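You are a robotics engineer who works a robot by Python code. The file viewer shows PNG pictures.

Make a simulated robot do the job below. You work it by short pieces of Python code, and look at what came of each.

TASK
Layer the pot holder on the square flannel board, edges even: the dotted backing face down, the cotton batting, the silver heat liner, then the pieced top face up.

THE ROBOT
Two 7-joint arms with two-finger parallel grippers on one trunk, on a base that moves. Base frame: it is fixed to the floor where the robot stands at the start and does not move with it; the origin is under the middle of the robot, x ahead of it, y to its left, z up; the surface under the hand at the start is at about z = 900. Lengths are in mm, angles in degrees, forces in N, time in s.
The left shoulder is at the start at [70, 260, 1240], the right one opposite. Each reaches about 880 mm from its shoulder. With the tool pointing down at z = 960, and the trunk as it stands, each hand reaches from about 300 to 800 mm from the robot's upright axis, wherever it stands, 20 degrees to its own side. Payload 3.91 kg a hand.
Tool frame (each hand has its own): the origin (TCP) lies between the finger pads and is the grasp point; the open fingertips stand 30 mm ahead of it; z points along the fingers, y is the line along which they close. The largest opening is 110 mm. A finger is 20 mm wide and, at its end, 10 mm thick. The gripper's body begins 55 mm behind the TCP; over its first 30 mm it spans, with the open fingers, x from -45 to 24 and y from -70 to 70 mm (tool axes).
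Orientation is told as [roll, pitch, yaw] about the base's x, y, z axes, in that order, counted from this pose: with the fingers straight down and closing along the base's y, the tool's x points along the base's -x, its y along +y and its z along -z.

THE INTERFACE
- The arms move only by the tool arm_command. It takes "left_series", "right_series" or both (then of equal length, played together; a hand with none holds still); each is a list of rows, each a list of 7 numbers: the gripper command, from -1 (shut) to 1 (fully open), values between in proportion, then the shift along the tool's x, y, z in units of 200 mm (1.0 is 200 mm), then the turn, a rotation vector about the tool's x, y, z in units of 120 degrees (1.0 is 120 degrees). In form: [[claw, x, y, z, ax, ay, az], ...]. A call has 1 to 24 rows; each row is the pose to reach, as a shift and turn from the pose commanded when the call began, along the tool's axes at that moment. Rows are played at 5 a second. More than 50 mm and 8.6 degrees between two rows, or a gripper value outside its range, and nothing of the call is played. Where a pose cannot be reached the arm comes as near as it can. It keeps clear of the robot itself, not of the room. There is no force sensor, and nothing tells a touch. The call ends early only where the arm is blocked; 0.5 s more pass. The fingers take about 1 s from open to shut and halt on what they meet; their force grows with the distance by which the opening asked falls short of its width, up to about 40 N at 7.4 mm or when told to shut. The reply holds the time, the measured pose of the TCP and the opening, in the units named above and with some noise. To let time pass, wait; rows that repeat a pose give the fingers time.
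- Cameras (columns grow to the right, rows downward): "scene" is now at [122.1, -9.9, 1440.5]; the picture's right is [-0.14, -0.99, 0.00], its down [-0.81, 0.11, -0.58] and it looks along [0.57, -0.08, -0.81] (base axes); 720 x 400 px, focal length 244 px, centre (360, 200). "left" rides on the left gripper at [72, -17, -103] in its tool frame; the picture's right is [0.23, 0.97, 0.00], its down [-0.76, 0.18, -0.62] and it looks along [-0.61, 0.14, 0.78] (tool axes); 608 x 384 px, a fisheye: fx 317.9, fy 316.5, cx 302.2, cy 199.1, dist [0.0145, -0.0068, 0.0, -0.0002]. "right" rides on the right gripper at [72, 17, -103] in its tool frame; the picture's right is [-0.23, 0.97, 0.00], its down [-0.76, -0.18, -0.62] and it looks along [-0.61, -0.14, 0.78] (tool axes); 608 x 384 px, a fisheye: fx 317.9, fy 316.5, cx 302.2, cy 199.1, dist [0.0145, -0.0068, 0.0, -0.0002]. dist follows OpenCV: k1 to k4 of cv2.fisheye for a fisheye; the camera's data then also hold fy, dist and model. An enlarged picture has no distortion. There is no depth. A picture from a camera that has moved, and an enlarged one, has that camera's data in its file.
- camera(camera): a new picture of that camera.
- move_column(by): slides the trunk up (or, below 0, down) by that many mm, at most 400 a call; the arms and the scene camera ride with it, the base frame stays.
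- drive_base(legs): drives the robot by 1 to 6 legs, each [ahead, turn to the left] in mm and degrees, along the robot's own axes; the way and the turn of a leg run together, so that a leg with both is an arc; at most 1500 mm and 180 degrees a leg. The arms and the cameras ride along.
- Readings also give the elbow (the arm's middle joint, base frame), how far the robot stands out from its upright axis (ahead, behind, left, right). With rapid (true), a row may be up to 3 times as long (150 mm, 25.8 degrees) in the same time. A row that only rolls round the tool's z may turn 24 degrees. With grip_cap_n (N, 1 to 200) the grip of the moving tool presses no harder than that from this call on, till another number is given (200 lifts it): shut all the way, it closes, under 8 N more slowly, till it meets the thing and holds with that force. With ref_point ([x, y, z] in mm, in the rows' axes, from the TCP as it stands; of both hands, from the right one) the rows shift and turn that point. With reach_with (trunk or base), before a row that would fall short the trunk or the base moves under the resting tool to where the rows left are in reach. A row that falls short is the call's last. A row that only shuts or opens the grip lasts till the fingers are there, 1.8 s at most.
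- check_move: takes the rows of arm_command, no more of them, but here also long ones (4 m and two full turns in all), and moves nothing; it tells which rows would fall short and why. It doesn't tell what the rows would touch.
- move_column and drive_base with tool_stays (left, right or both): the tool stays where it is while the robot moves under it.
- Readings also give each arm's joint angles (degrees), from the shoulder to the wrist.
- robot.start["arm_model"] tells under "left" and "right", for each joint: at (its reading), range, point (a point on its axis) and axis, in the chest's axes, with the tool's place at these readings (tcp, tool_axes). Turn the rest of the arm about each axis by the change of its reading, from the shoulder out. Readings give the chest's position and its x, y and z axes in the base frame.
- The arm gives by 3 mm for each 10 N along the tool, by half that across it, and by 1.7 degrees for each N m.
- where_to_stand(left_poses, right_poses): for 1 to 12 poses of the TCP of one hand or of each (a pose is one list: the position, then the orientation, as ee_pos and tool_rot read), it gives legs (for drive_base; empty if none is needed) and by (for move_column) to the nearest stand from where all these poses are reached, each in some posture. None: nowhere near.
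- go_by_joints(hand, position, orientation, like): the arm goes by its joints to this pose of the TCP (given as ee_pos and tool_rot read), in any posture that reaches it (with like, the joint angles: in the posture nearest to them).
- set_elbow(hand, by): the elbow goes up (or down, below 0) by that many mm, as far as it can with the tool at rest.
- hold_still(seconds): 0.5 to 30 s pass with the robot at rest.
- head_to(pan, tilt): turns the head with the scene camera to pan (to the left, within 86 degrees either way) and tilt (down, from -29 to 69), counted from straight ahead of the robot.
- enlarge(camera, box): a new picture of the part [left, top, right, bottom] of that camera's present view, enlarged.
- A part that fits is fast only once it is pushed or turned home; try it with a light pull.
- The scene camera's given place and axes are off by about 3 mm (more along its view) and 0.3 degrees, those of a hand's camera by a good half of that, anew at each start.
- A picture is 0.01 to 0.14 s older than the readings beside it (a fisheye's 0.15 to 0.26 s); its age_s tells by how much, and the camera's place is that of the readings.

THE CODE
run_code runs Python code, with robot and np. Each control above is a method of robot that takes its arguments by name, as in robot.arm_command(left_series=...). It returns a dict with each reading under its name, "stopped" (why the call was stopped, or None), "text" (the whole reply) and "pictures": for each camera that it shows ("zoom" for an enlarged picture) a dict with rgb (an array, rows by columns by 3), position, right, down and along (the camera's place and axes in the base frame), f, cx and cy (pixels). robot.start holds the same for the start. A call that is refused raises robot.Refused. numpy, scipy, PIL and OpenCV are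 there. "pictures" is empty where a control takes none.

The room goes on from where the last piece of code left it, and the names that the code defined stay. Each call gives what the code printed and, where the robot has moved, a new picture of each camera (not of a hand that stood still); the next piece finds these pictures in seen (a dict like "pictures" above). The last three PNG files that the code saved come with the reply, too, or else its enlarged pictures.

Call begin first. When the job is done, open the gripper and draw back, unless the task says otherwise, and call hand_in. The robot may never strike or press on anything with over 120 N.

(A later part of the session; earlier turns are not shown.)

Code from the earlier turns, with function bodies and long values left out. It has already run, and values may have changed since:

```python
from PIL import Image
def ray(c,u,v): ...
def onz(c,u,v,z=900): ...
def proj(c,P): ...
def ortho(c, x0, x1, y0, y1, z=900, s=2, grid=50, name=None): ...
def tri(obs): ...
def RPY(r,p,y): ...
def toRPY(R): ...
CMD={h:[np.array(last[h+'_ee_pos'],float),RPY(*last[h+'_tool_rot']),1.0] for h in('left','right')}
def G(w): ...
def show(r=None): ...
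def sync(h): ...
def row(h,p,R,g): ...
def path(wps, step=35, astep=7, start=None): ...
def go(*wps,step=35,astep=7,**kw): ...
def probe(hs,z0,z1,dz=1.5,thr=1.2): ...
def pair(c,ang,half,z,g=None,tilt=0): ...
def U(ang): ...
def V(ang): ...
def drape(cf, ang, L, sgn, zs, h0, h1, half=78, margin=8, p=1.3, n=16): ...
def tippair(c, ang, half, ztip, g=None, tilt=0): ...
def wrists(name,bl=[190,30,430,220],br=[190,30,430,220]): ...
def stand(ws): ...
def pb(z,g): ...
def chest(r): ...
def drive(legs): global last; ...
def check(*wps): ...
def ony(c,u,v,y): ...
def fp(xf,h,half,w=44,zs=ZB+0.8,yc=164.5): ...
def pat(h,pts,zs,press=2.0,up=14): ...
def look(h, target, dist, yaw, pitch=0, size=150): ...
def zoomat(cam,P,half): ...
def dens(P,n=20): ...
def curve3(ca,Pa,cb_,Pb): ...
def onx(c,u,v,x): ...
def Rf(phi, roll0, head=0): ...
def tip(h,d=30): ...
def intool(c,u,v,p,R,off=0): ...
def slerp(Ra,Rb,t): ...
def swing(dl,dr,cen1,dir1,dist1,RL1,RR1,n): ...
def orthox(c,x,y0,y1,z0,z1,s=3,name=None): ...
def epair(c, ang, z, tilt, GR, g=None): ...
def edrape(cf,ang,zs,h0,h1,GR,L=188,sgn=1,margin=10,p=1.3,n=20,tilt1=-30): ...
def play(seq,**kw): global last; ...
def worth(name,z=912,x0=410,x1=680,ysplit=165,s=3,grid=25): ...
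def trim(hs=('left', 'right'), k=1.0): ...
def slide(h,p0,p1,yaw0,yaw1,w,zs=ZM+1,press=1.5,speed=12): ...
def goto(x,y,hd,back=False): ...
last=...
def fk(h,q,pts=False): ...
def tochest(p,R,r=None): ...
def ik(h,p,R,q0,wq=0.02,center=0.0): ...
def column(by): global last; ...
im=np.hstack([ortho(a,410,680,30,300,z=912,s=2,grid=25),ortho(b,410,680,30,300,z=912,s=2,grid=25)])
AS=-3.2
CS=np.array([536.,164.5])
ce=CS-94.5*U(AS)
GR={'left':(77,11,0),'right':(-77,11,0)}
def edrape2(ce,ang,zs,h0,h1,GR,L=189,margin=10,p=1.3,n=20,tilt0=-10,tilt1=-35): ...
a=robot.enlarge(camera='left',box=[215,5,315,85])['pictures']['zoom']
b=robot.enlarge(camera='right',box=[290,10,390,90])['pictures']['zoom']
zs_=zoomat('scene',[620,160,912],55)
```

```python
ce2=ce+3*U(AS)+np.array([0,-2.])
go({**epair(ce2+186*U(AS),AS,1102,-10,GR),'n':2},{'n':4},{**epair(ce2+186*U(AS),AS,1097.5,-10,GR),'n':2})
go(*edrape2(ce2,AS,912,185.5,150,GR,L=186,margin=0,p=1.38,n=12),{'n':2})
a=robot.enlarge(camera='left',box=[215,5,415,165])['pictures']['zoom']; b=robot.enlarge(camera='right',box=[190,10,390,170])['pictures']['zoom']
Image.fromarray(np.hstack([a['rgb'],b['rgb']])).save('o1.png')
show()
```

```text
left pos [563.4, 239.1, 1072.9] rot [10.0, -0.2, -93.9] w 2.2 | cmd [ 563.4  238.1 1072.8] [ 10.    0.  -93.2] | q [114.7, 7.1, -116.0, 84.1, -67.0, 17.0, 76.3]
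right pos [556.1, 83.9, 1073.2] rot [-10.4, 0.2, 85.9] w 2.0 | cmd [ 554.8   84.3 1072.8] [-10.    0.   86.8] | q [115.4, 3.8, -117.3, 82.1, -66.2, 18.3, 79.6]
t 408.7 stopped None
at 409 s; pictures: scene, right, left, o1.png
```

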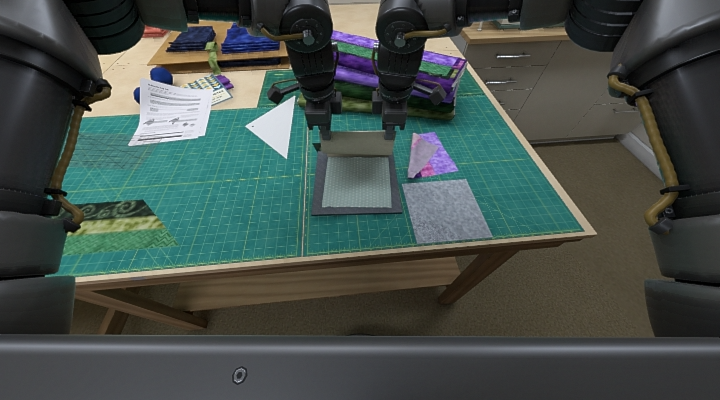

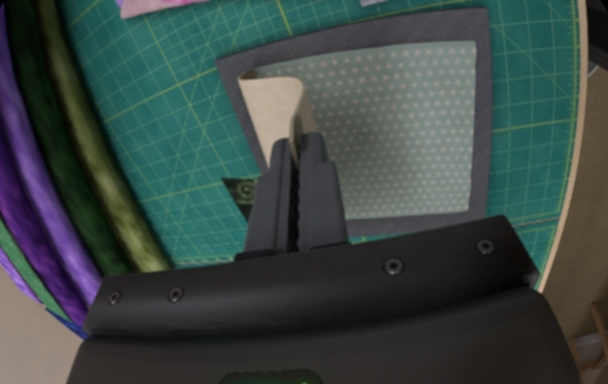

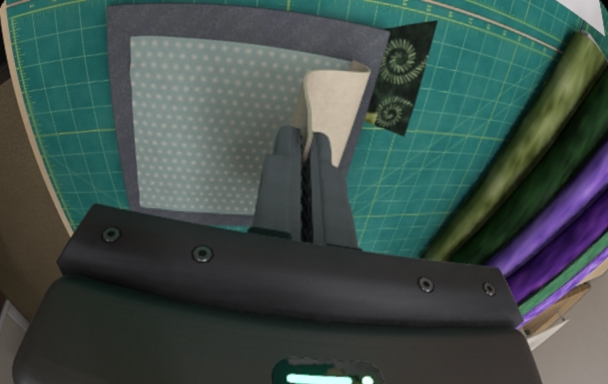

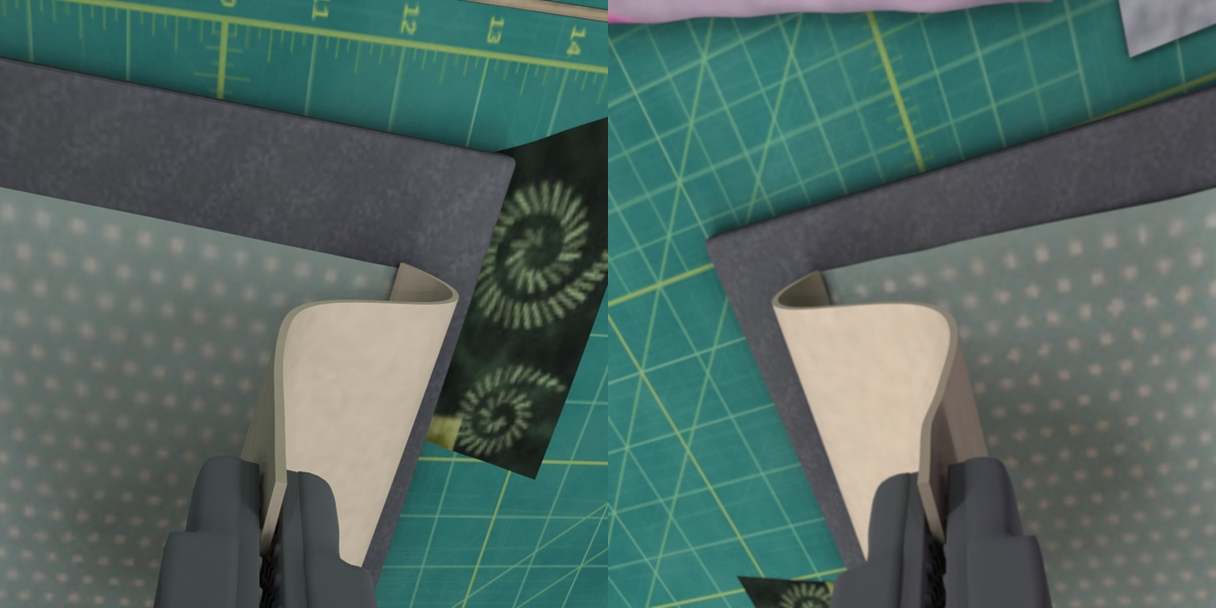

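```python
W=edrape2(ce2,AS,912,185.5,150,GR,L=186,margin=0,p=1.38,n=12)[::-1]
W=[{h:dict(p=w[h]['p']+np.array([0,0,min(12,2*i)]),R=w[h]['R']) for h in w} for i,w in enumerate(W)]
go(*W,{**epair(ce2+180*U(AS),AS,1135,-10,GR),'n':4},{'n':5})
show()
a=robot.enlarge(camera='left',box=[60,0,360,220])['pictures']['zoom']; b=robot.enlarge(camera='right',box=[250,0,550,220])['pictures']['zoom']
Image.fromarray(np.hstack([a['rgb'],b['rgb']])).save('o1.png')
```

```text
left pos [626.0, 233.8, 1144.4] rot [10.0, -0.2, -93.9] w 2.2 | cmd [ 626.8  234.5 1145.8] [ 10.    0.  -93.2] | q [118.4, -2.1, -122.8, 57.0, -71.0, 33.5, 58.7]
right pos [619.9, 79.0, 1147.4] rot [-10.3, 0.2, 85.9] w 2.0 | cmd [ 618.2   80.8 1145.8] [-10.    0.   86.8] | q [118.8, -5.5, -125.3, 54.3, -70.0, 36.0, 61.4]
t 413.9 stopped None
at 414 s; pictures: scene, right, left, o1.png
```

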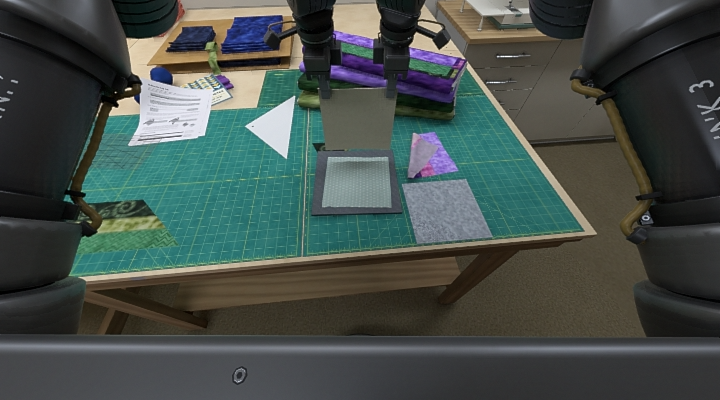

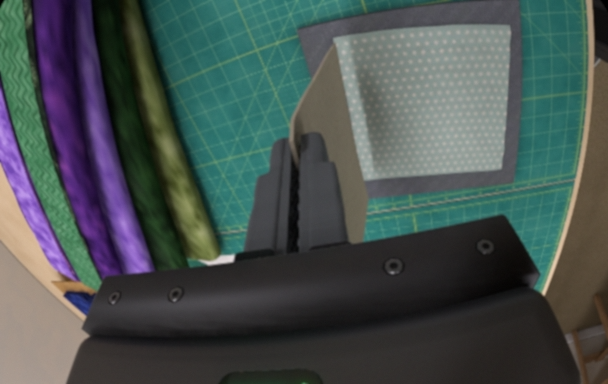

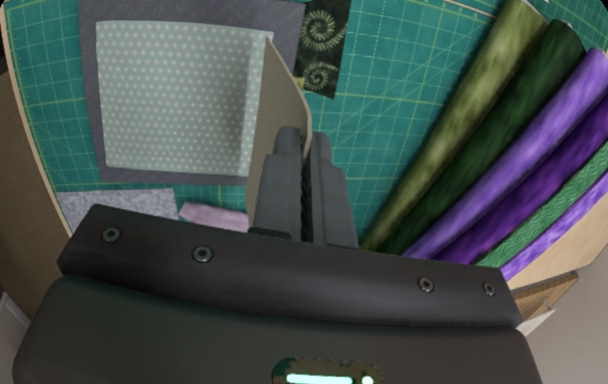

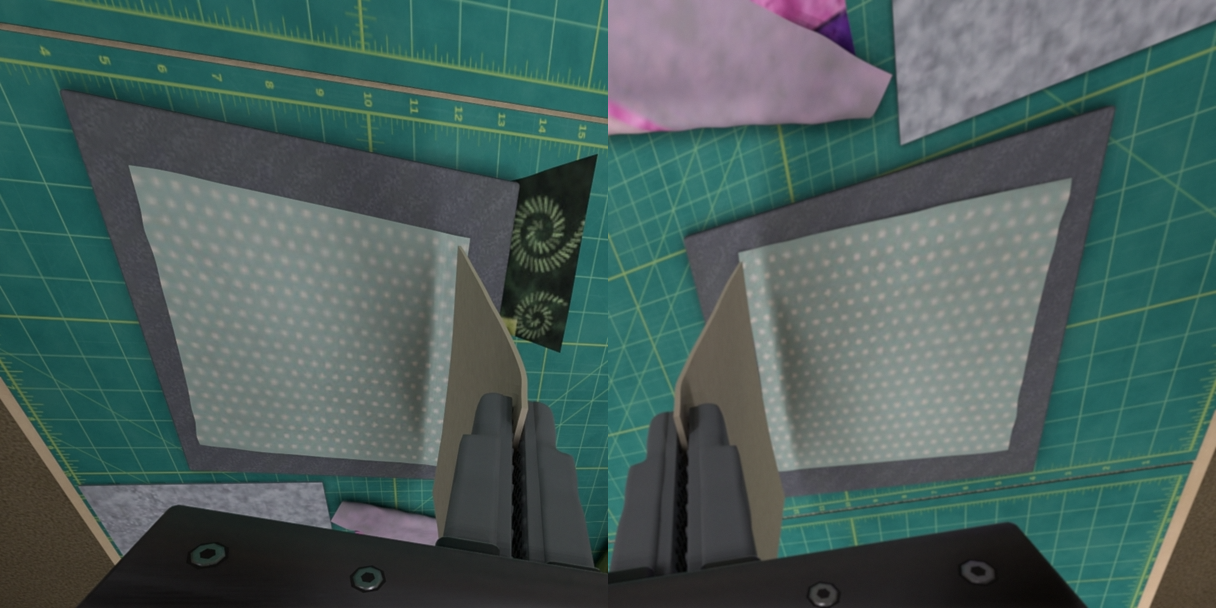

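```python
go({**epair([560,160],AS,1140,0,GR),'n':6})
drive([[75,0]]); trim()
from scipy.interpolate import PchipInterpolator as PC
def dpath(ce,ang,zs,GR,L,i0,i1,tab,sub=3):
    # tab rows: distance from the far edge, height, tilt (all for a 186 mm sheet)
    tab=np.array(tab,float); s=np.arange(len(tab)); f=PC(s,tab); out=[]
    for t in np.linspace(i0,i1,int(abs(i1-i0)*sub)+1)[1:]:
        d,h,tl=f(t); out.append(epair(np.array(ce)+(L-d*L/186)*U(ang),ang,zs+h*L/186,tl,GR))
    return out
TAB=[(0,186,10),(15,184.5,10),(32,181,8),(52,173,4),(75,158,0),(100,133,-4),(122,104,-10),(143,74,-16),(160,50,-22),(171,34,-26),(178,24,-28)]
W=[epair(ce2+186*U(AS),AS,1105,10,GR)]+dpath(ce2,AS,912,GR,186,0,10,TAB,sub=2)
print(check(*W))
```

```text
None [32.3, 179.5, -2.7] [40.0, 178.6, 1238.3] -2.957680658518518
SHORT ['left'] []
left pos [643.4, 235.2, 1156.1] rot [0.1, 0.0, -94.1] w 2.2 | cmd [ 651.   238.3 1157. ] [  0.    0.  -93.2] | q [122.7, -0.3, -123.4, 66.0, -73.5, 43.0, 61.9]
right pos [636.7, 82.4, 1158.9] rot [-0.2, 0.2, 86.2] w 2.0 | cmd [ 642.4   84.5 1157. ] [ 0.   0.  86.8] | q [123.2, -4.7, -126.0, 62.3, -71.8, 46.5, 64.5]
t 418.2 stopped None
Traceback (most recent call last):
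  File "code83", line 3, in <module>
    drive([[75,0]]); trim()
                     ~~~~^^
  File "code60", line 7, in trim
    go({**{h:dict(d=d) for h in hs},'n':1},{'n':1})
    ~~^^^^^^^^^^^^^^^^^^^^^^^^^^^^^^^^^^^^^^^^^^^^^
  File "code4", line 52, in go
    def go(*wps,step=35,astep=7,**kw): return play(path(wps,step,astep),**kw)
                                              ~~~~^^^^^^^^^^^^^^^^^^^^^^^^^^^
  File "code55", line 11, in play
    raise RuntimeError('short')
RuntimeError: short
at 418 s; pictures: scene, right, left
```

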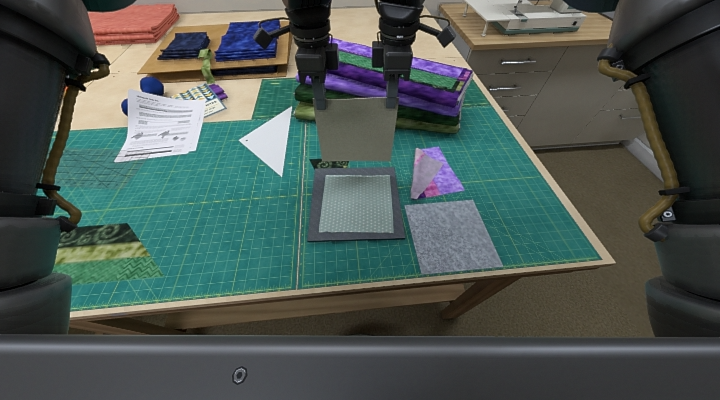

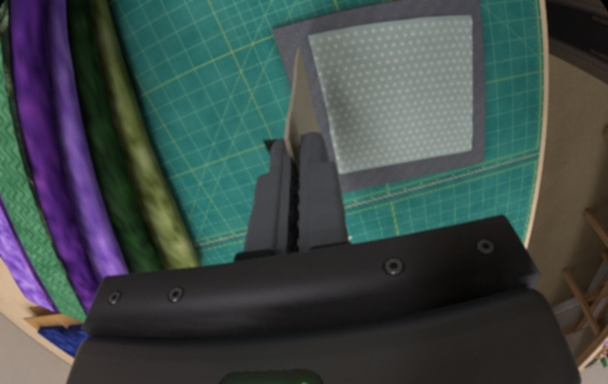

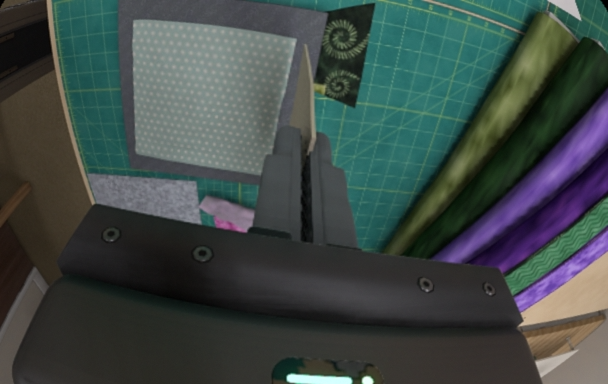

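```python
def drive(legs):
    global last
    last=robot.drive_base(legs=legs)
    print(last['stopped'],last['robot x, y, heading'],last['chest position'])
    for h in CMD: sync(h)
trim()
from scipy.interpolate import PchipInterpolator as PC
def dpath(ce,ang,zs,GR,L,i0,i1,tab,sub=3):
    # tab rows: distance from the far edge, height, tilt (all for a 186 mm sheet)
    tab=np.array(tab,float); s=np.arange(len(tab)); f=PC(s,tab); out=[]
    for t in np.linspace(i0,i1,int(abs(i1-i0)*sub)+1)[1:]:
        d,h,tl=f(t); out.append(epair(np.array(ce)+(L-d*L/186)*U(ang),ang,zs+h*L/186,tl,GR))
    return out
TAB=[(0,186,10),(15,184.5,10),(32,181,8),(52,173,4),(75,158,0),(100,133,-4),(122,104,-10),(143,74,-16),(160,50,-22),(171,34,-26),(178,24,-28)]
W=[epair(ce2+186*U(AS),AS,1105,10,GR)]+dpath(ce2,AS,912,GR,186,0,10,TAB,sub=2)
print(check(*W))
```

```text
trim left [ 0.9  0.9 -0.2]
trim right [2.3 0.2 1. ]
left hand would fall short: row 20, 21 (row 20: the arm would meet the other arm; short by 7.0 mm and 1.0 degrees; another posture of the arm reaches the last pose; with reach_with the robot looks for a place from which the rows are in reach)
at 422 s; pictures: scene
```

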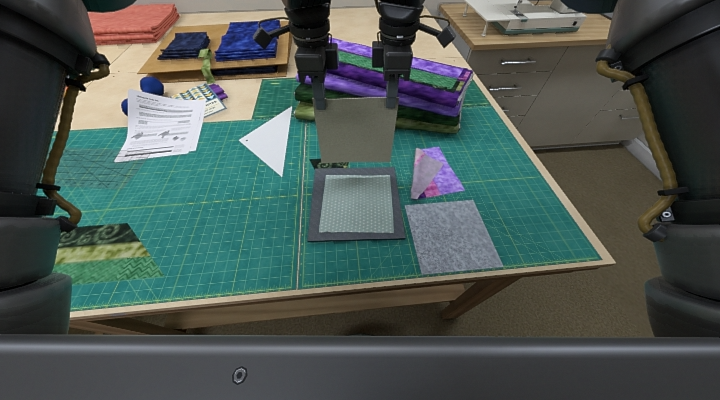

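```python
TAB=[(0,186,10),(15,184.5,10),(32,181,8),(52,173,4),(75,158,0),(100,133,-4),(122,104,-8),(143,74,-12),(160,50,-16),(171,34,-18),(178,24,-19)]
W=[epair(ce2+186*U(AS),AS,1105,10,GR)]+dpath(ce2,AS,912,GR,186,0,10,TAB,sub=2)+[epair(ce2-15*U(AS),AS,945,-19,GR)]
print(check(*W))
go({**epair(ce2+189*U(AS),AS,1130,10,GR),'n':5},{**epair(ce2+189*U(AS),AS,1104,10,GR),'n':4},{'n':6})
show()
def hovershots():
    a=zoomat('left',[635,251,912],35); b=zoomat('right',[625,67,912],35)
    Image.fromarray(np.hstack([a['rgb'],b['rgb']])).save('o1.png')
    zs_=zoomat('scene',[625,160,912],55); Image.fromarray(zs_['rgb']).save('o2.png'); return a,b,zs_
a,b,zs_=hovershots()
```

```text
every row is in reach
left pos [639.0, 235.1, 1115.8] rot [-10.2, -0.5, -93.0] w 2.2 | cmd [ 639.6  233.8 1114.8] [-10.    0.  -93.2] | q [121.1, -6.2, -139.6, 62.1, -60.1, 60.5, 65.9]
right pos [631.9, 80.8, 1113.6] rot [10.1, -0.3, 86.7] w 2.0 | cmd [ 631.    80.1 1114.8] [10.   0.  86.8] | q [118.3, -9.0, -136.0, 55.9, -69.0, 59.7, 60.4]
t 425.5 stopped None
at 426 s; pictures: scene, right, left, o1.png, o2.png
```

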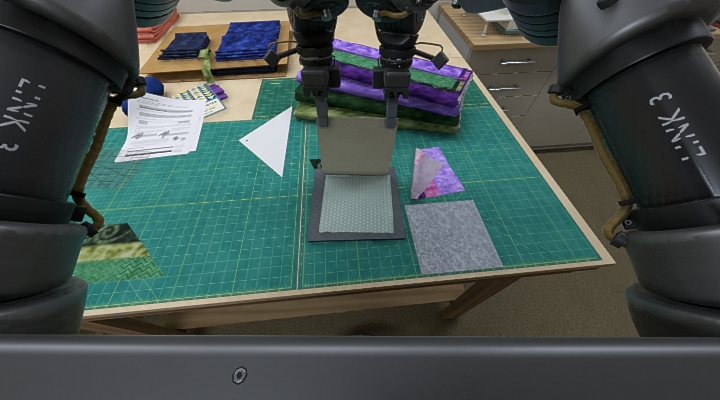

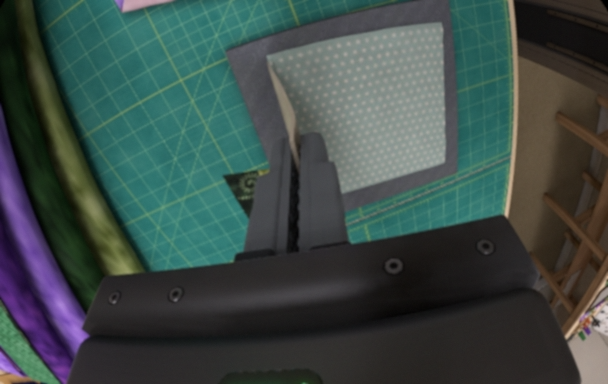

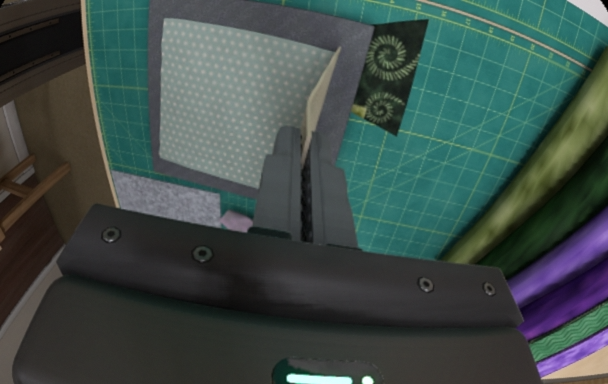

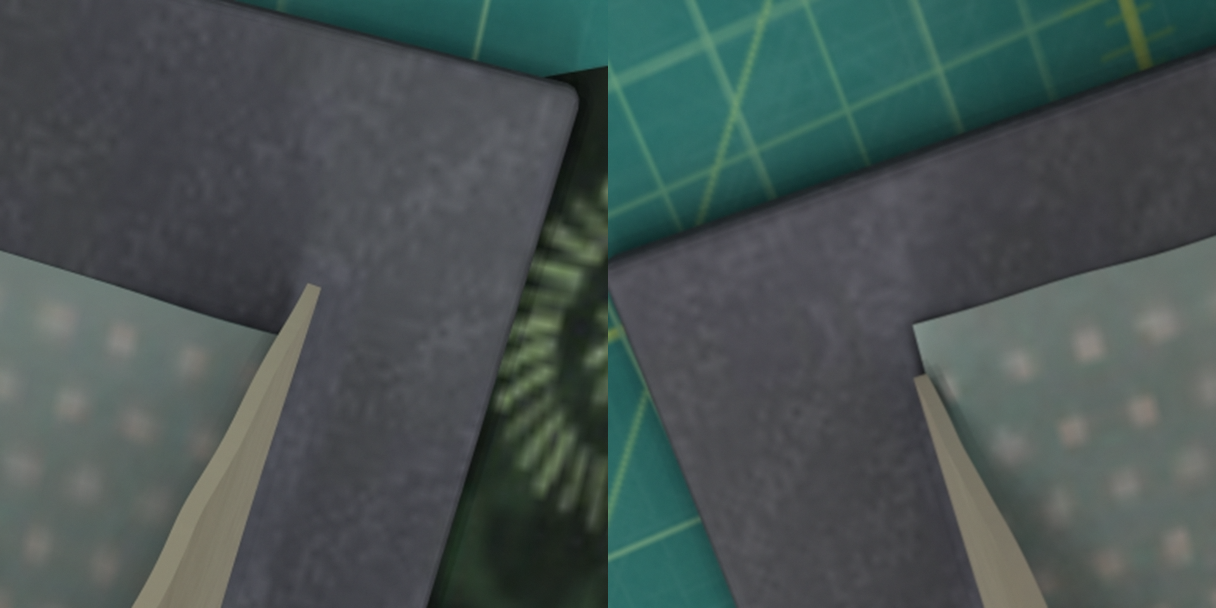

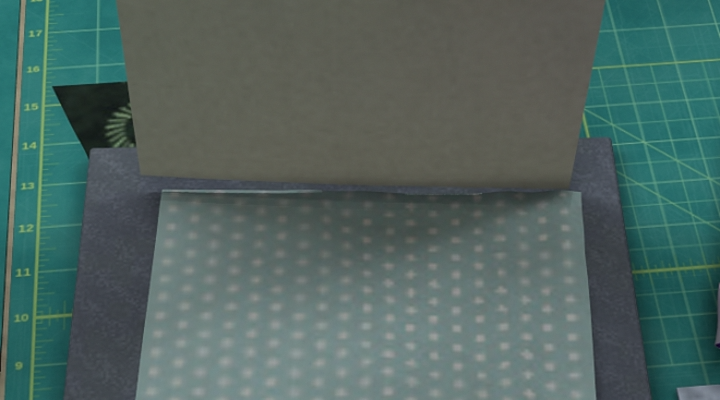

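```python
def servo(w,it=3,tol=0.7,k=0.8):
    go({**w,'n':2},{'n':1})
    for i in range(it):
        es={h:np.array(last[h+'_ee_pos'])-np.array(w[h]['p']) for h in w}
        if max(np.abs(e).max() for e in es.values())<tol: break
        for h in w: CMD[h][0]=CMD[h][0]+k*es[h]
        go({**w,'n':1},{'n':1})
    print('servo err',{h:np.array(last[h+'_ee_pos'])-np.array(w[h]['p']) for h in w})
GR={'left':(77,10.45,0),'right':(-77,11.55,0)}
ce2=ce+3*U(AS)+np.array([0,-3.5])
servo(epair(ce2+186*U(AS),AS,1104,10,GR)); go({'left':{},'right':{},'n':4})
show(); a,b,zs_=hovershots()
```

```text
servo err {'left': array([ 0.3, -0.6,  0.3]), 'right': array([ 0.7,  0.4, -0.4])}
left pos [636.7, 231.8, 1115.2] rot [-10.2, -0.4, -93.1] w 2.2 | cmd [ 636.5  232.5 1114.3] [-10.    0.  -93.2] | q [121.0, -6.3, -139.0, 62.5, -60.4, 60.0, 66.4]
right pos [628.7, 79.0, 1114.9] rot [10.1, -0.2, 86.7] w 2.0 | cmd [ 628.1   78.7 1115.4] [10.   0.  86.8] | q [118.7, -8.6, -135.4, 56.7, -69.4, 59.2, 60.5]
t 429.9 stopped None
at 430 s; pictures: scene, left, o1.png, o2.png
```

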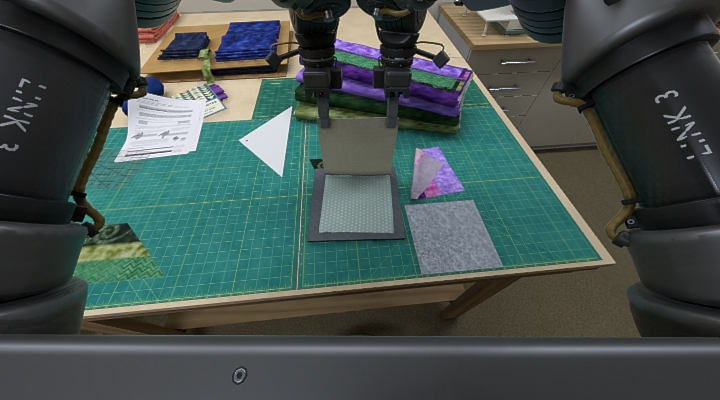

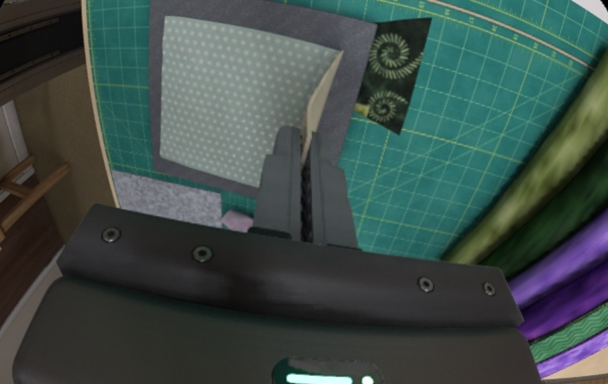

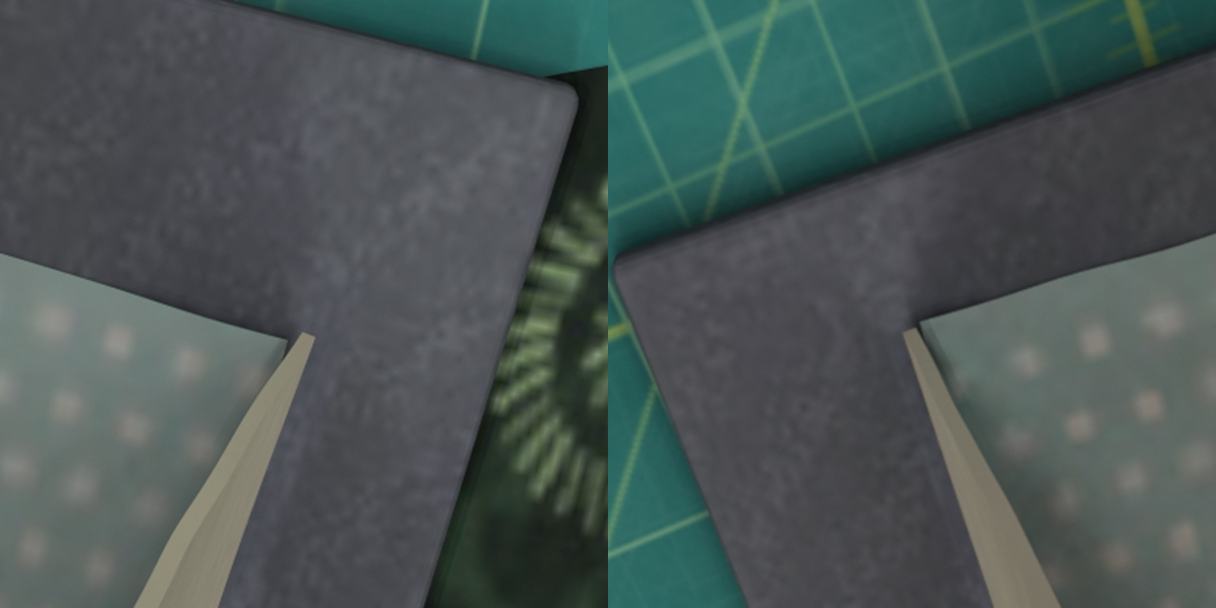

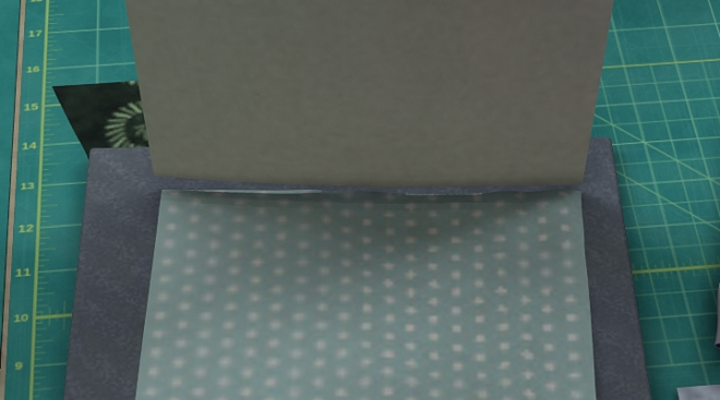

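```python
ce2=ce2+np.array([-3,-0.8])
go({**epair(ce2+186*U(AS),AS,1103,10,GR),'n':2},{'n':5},{**epair(ce2+186*U(AS),AS,1098,10,GR),'n':2})
go(*dpath(ce2,AS,912,GR,186,0,4,TAB,sub=3),{'n':2})
show(); a,b,zs_=hovershots()
```

```text
left pos [557.7, 236.0, 1081.2] rot [-0.4, -0.3, -93.1] w 2.2 | cmd [ 556.8  236.  1080.5] [  0.    0.  -93.2] | q [121.5, 7.8, -119.9, 97.5, -60.7, 28.1, 88.6]
right pos [547.4, 81.6, 1082.5] rot [0.4, -0.3, 86.9] w 2.0 | cmd [ 548.2   82.2 1081.5] [ 0.   0.  86.8] | q [118.2, 7.5, -113.8, 95.6, -67.3, 26.3, 87.6]
t 435.1 stopped None
at 435 s; pictures: scene, right, left, o1.png, o2.png
```

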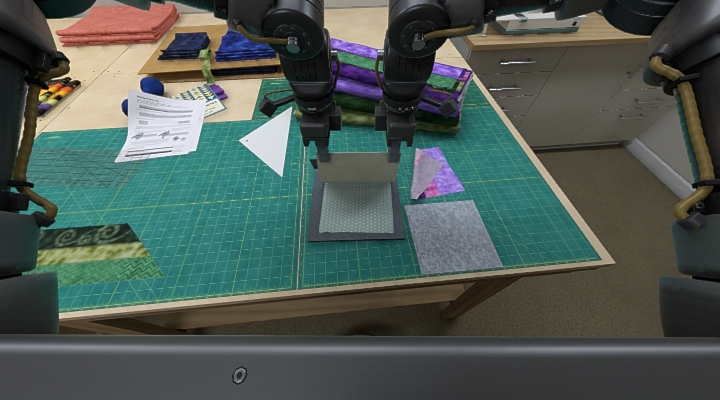

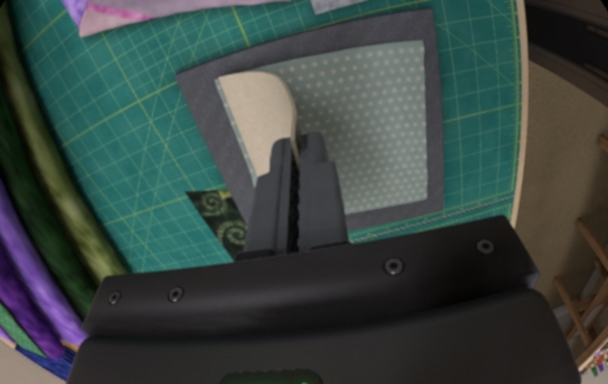

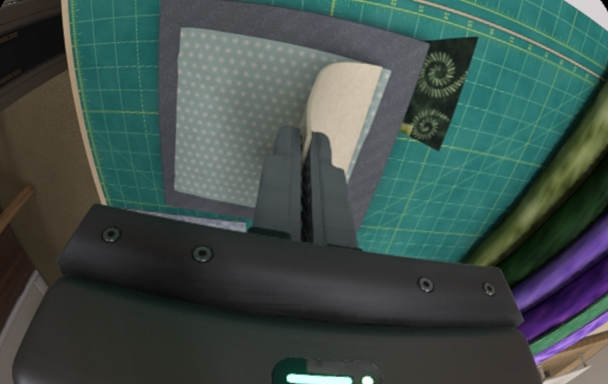

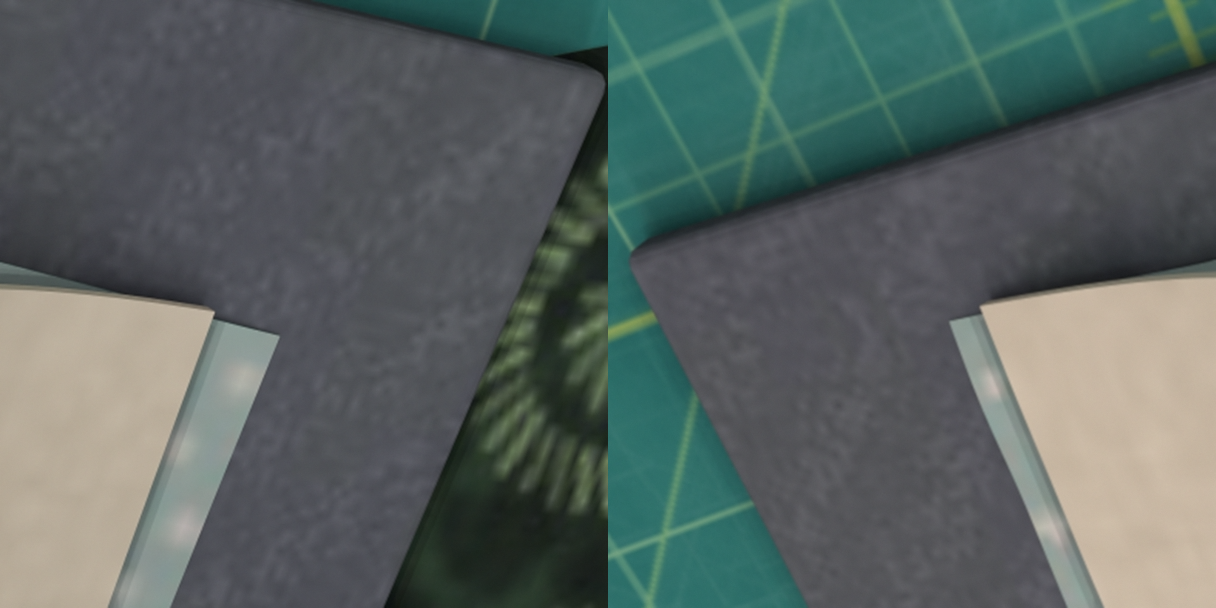

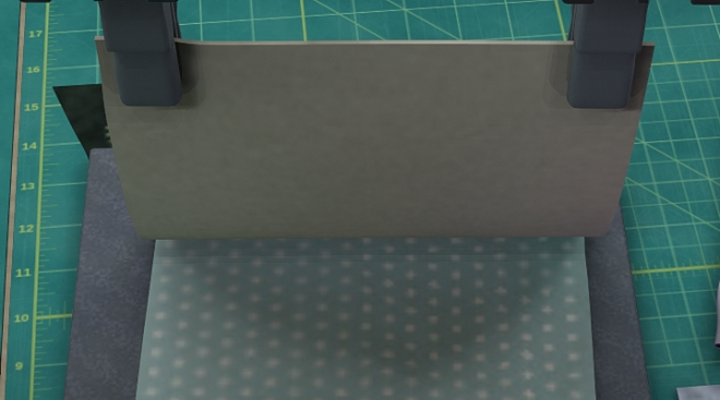

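```python
def redo(i_from,L=186,zs=912):
    W=dpath(ce2,AS,zs,GR,L,i_from,0,TAB,sub=2)
    W=[{h:dict(p=w[h]['p']+np.array([0,0,min(14,2.5*(i+1))]),R=w[h]['R']) for h in w} for i,w in enumerate(W)]
    go(*W,{'n':3})
redo(4)
GR={'left':(77,10.1,0),'right':(-77,11.9,0)}
ce2=ce2+np.array([5,0])
servo(epair(ce2+186*U(AS),AS,1104,10,GR)); go({'left':{},'right':{},'n':5})
go({**epair(ce2+186*U(AS),AS,1097,10,GR),'n':2})
go(*dpath(ce2,AS,911,GR,186,0,4,TAB,sub=3),{'n':2})
show()
def farshots(z=914):
    a=zoomat('left',[635,251,912],35); b=zoomat('right',[625,67,912],35)
    im=np.hstack([ortho(a,600,665,220,285,z=z,s=8,grid=10),ortho(b,590,655,35,100,z=z,s=8,grid=10)]); Image.fromarray(im).save('o1.png'); return a,b
a,b=farshots(913)
```

```text
servo err {'left': array([ 0.2, -0.4, -0.4]), 'right': array([-0.2, -0.5,  0.5])}
left pos [561.0, 235.9, 1078.3] rot [-0.3, -0.3, -93.1] w 2.2 | cmd [ 561.8  236.  1079.1] [  0.    0.  -93.2] | q [121.2, 7.6, -120.0, 96.3, -61.1, 28.4, 87.6]
right pos [554.8, 82.0, 1082.4] rot [0.4, -0.3, 86.9] w 2.0 | cmd [ 553.2   82.2 1080.9] [ 0.   0.  86.8] | q [117.8, 7.2, -113.5, 93.7, -68.3, 26.6, 86.0]
t 444.8 stopped None
at 445 s; pictures: scene, right, left, o1.png
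```

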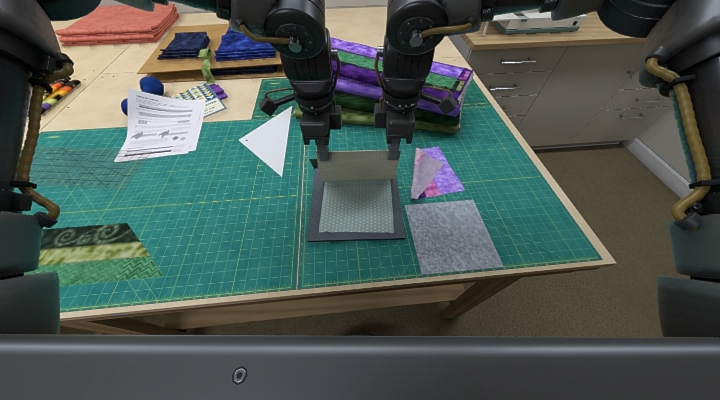

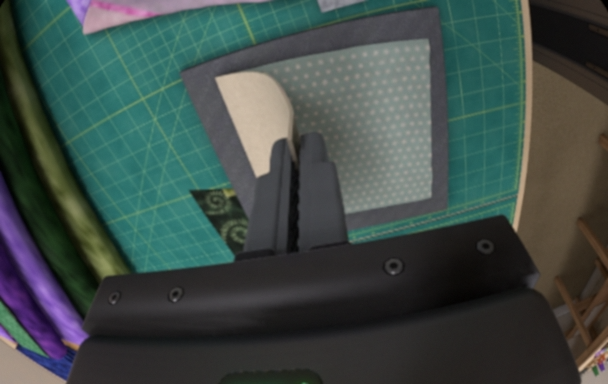

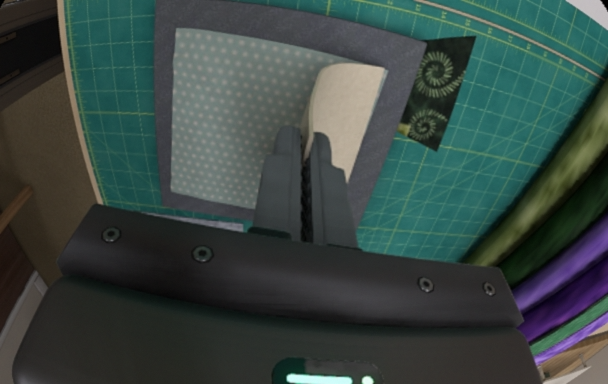

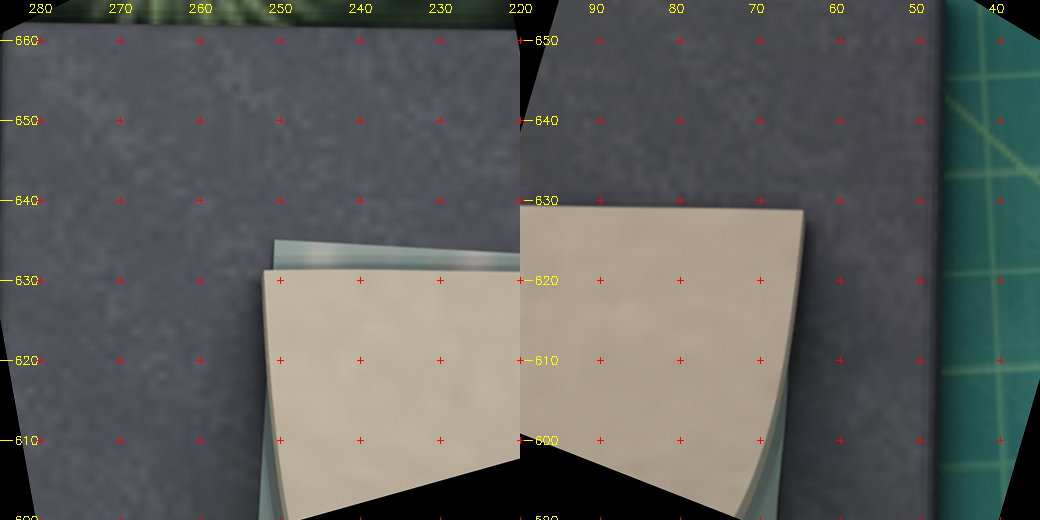

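```python
redo(4)
GR={'left':(77,10.1,0),'right':(-77,11.9,0)}
AS2=-5.2
cfar=ce2+186*U(AS)
servo(epair(cfar,AS2,1104,10,GR)); go({'left':{},'right':{},'n':5})
go({**epair(cfar,AS2,1097,10,GR),'n':2})
def dpath2(cfar,a0,a1,zs,GR,L,i0,i1,tab,sub=3):
    tab=np.array(tab,float); f=PC(np.arange(len(tab)),tab); out=[]
    for t in np.linspace(i0,i1,int(abs(i1-i0)*sub)+1)[1:]:
        d,h,tl=f(t); an=a0+(a1-a0)*np.clip((t-2)/3,0,1)
        out.append(epair(np.array(cfar)-d*L/186*U(a1),an,zs+h*L/186,tl,GR))
    return out
go(*dpath2(cfar,AS2,AS,911,GR,186,0,5,TAB),{'n':2})
show(); a,b=farshots(913)
```

```text
servo err {'left': array([-0.4, -0.2, -2.1]), 'right': array([ 1.3, -0.8,  0.7])}
left pos [535.3, 239.0, 1053.7] rot [3.8, -0.5, -93.2] w 2.2 | cmd [ 536.1  237.4 1054.1] [  4.    0.  -93.2] | q [118.6, 10.2, -116.7, 106.5, -61.7, 17.3, 94.8]
right pos [528.8, 84.2, 1057.3] rot [-3.8, -0.4, 86.8] w 2.0 | cmd [ 527.4   83.7 1055.9] [-4.   0.  86.8] | q [116.6, 8.6, -112.9, 104.1, -65.5, 17.3, 94.9]
t 455.9 stopped None
at 456 s; pictures: scene, right, left, o1.png
```

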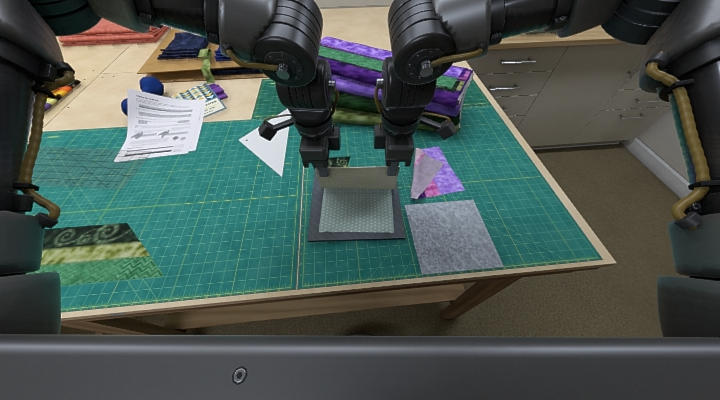

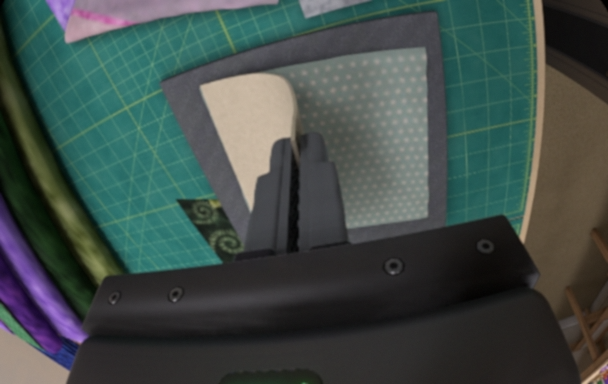

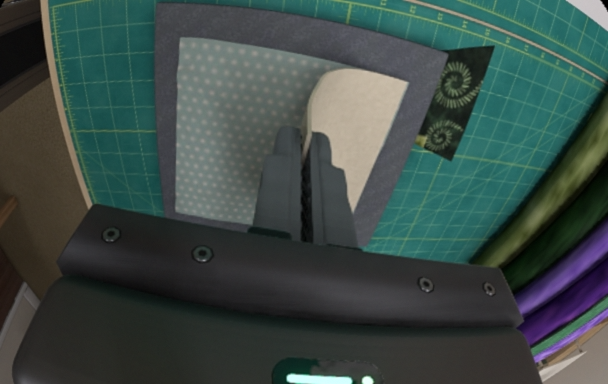

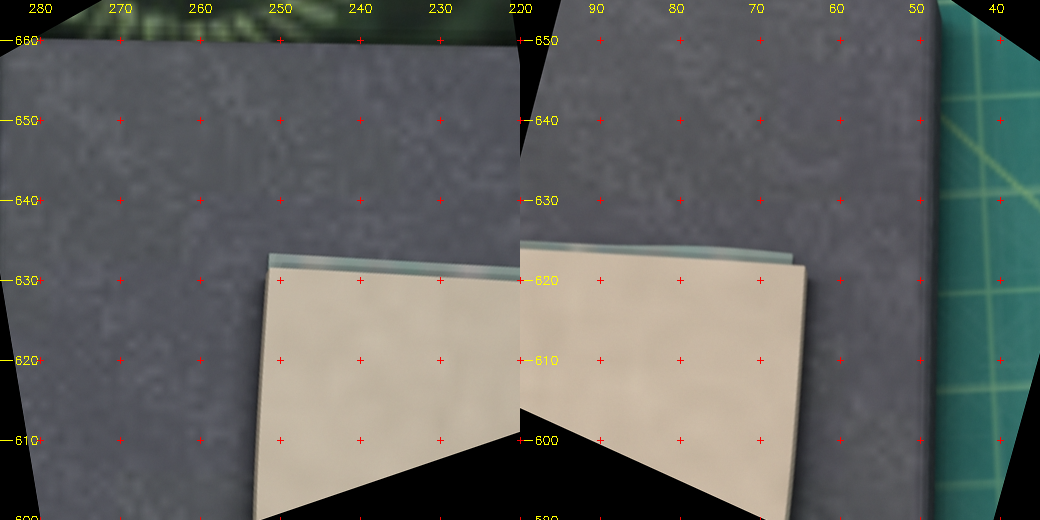

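```python
print(cfar)
W=dpath2(cfar,AS,AS,912,GR,186,5,9,TAB)
W=[{h:dict(p=w[h]['p']+np.array([-3.5*(i+1)/len(W),0.5*(i+1)/len(W),0]),R=w[h]['R']) for h in w} for i,w in enumerate(W)]
go(*W,{'n':2}); show()
a,b=worth('o2.png',z=914.5,ysplit=160)
a,b=farshots(913)
```

```text
[632.4 154.9]
left pos [458.3, 241.7, 954.1] rot [17.9, -0.4, -93.3] w 2.2 | cmd [459.3 242.  955.6] [ 18.    0.  -93.2] | q [109.3, 2.4, -121.6, 128.8, -63.1, -18.2, 121.5]
right pos [452.1, 88.6, 958.4] rot [-17.9, 0.1, 86.9] w 2.0 | cmd [450.1  88.3 957.3] [-18.    0.   86.8] | q [108.0, 0.9, -118.3, 126.7, -66.7, -16.3, 122.6]
t 459.0 stopped None
at 459 s; pictures: scene, right, left, o2.png, o1.png
```

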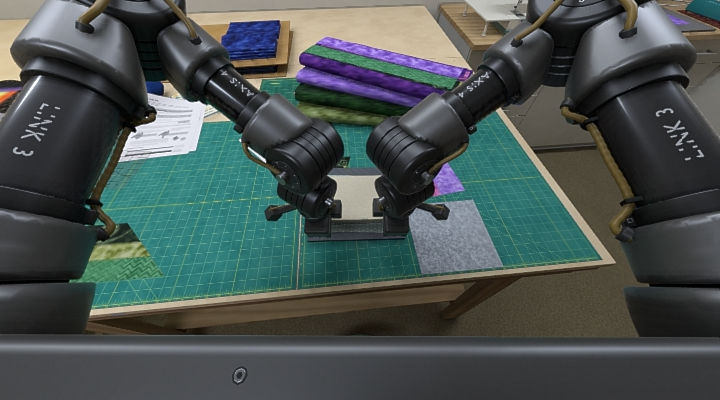

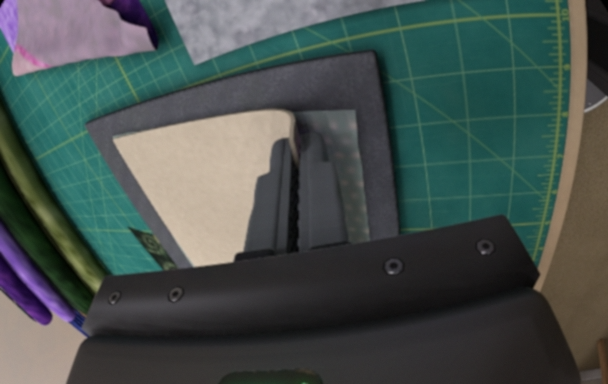

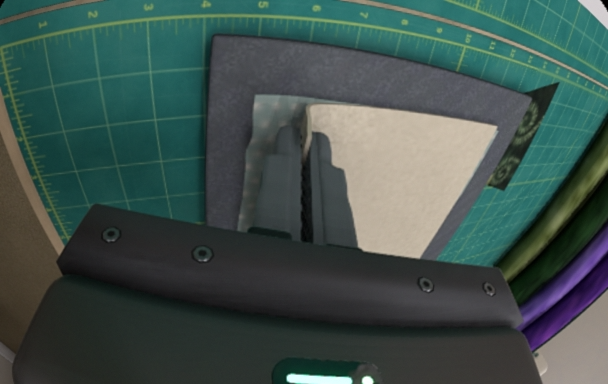

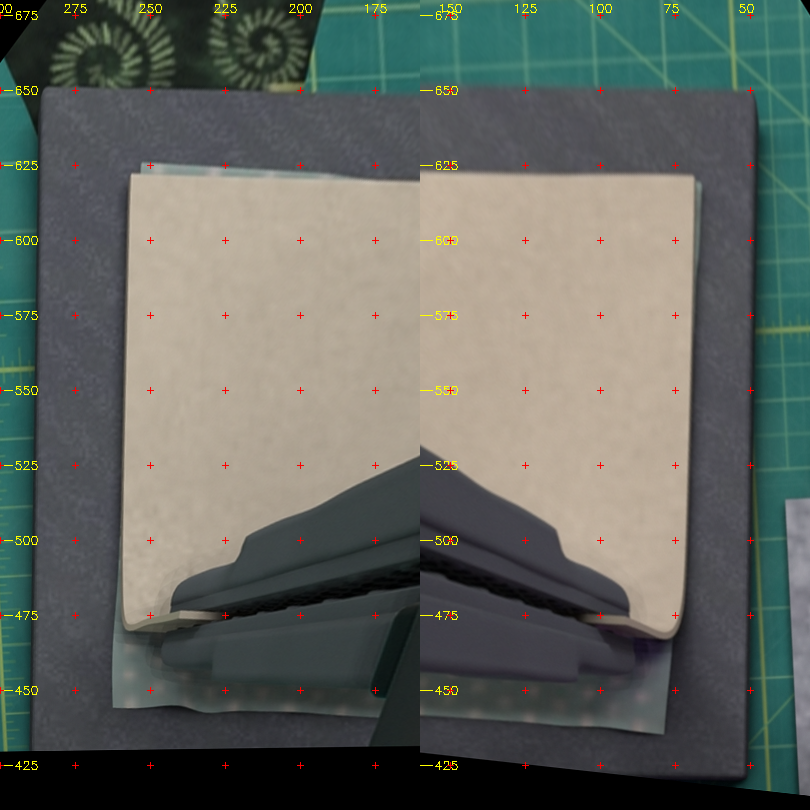

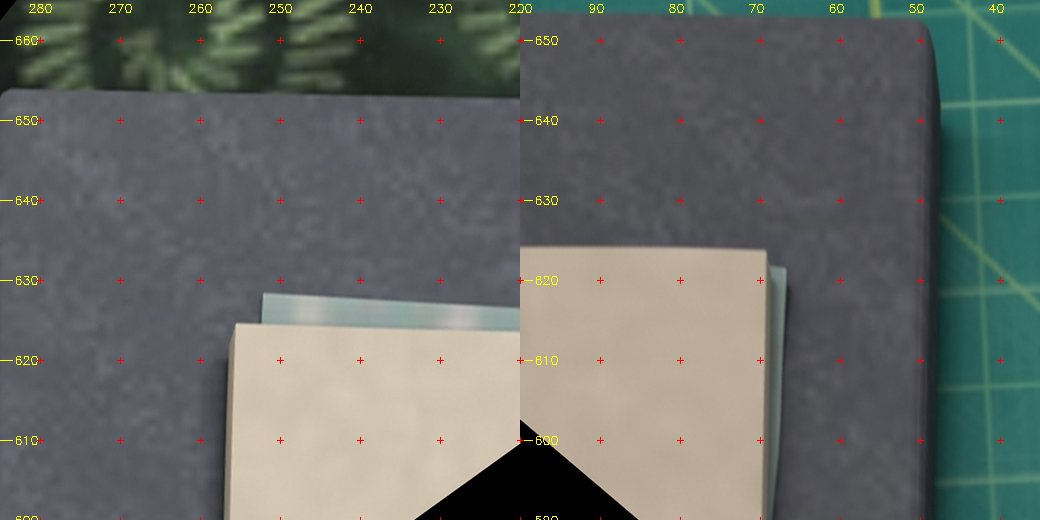

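```python
GR={'left':(77,10.7,0),'right':(-77,11.3,0)}
cnow=cfar-171*U(AS)+np.array([-3.5,0.5])
servo(epair(cnow+np.array([0.5,3.5]),-3.7,946,-18,GR),it=2)
show()
a,b=worth('o2.png',z=914.5,ysplit=160)
a,b=farshots(913)
```

```text
servo err {'left': array([0.9, 0.5, 0.8]), 'right': array([0. , 0.2, 0.2])}
left pos [461.2, 246.0, 957.0] rot [17.7, 0.0, -93.8] w 2.2 | cmd [460.3 245.5 956.2] [ 18.    0.  -93.7] | q [109.4, 3.2, -121.7, 128.7, -63.1, -17.8, 120.0]
right pos [450.2, 92.1, 956.9] rot [-17.9, 0.0, 86.4] w 2.0 | cmd [450.2  91.9 956.7] [-18.    0.   86.3] | q [107.7, 0.2, -118.2, 126.5, -66.9, -16.3, 123.5]
t 460.9 stopped None
at 461 s; pictures: scene, right, left, o2.png, o1.png
```

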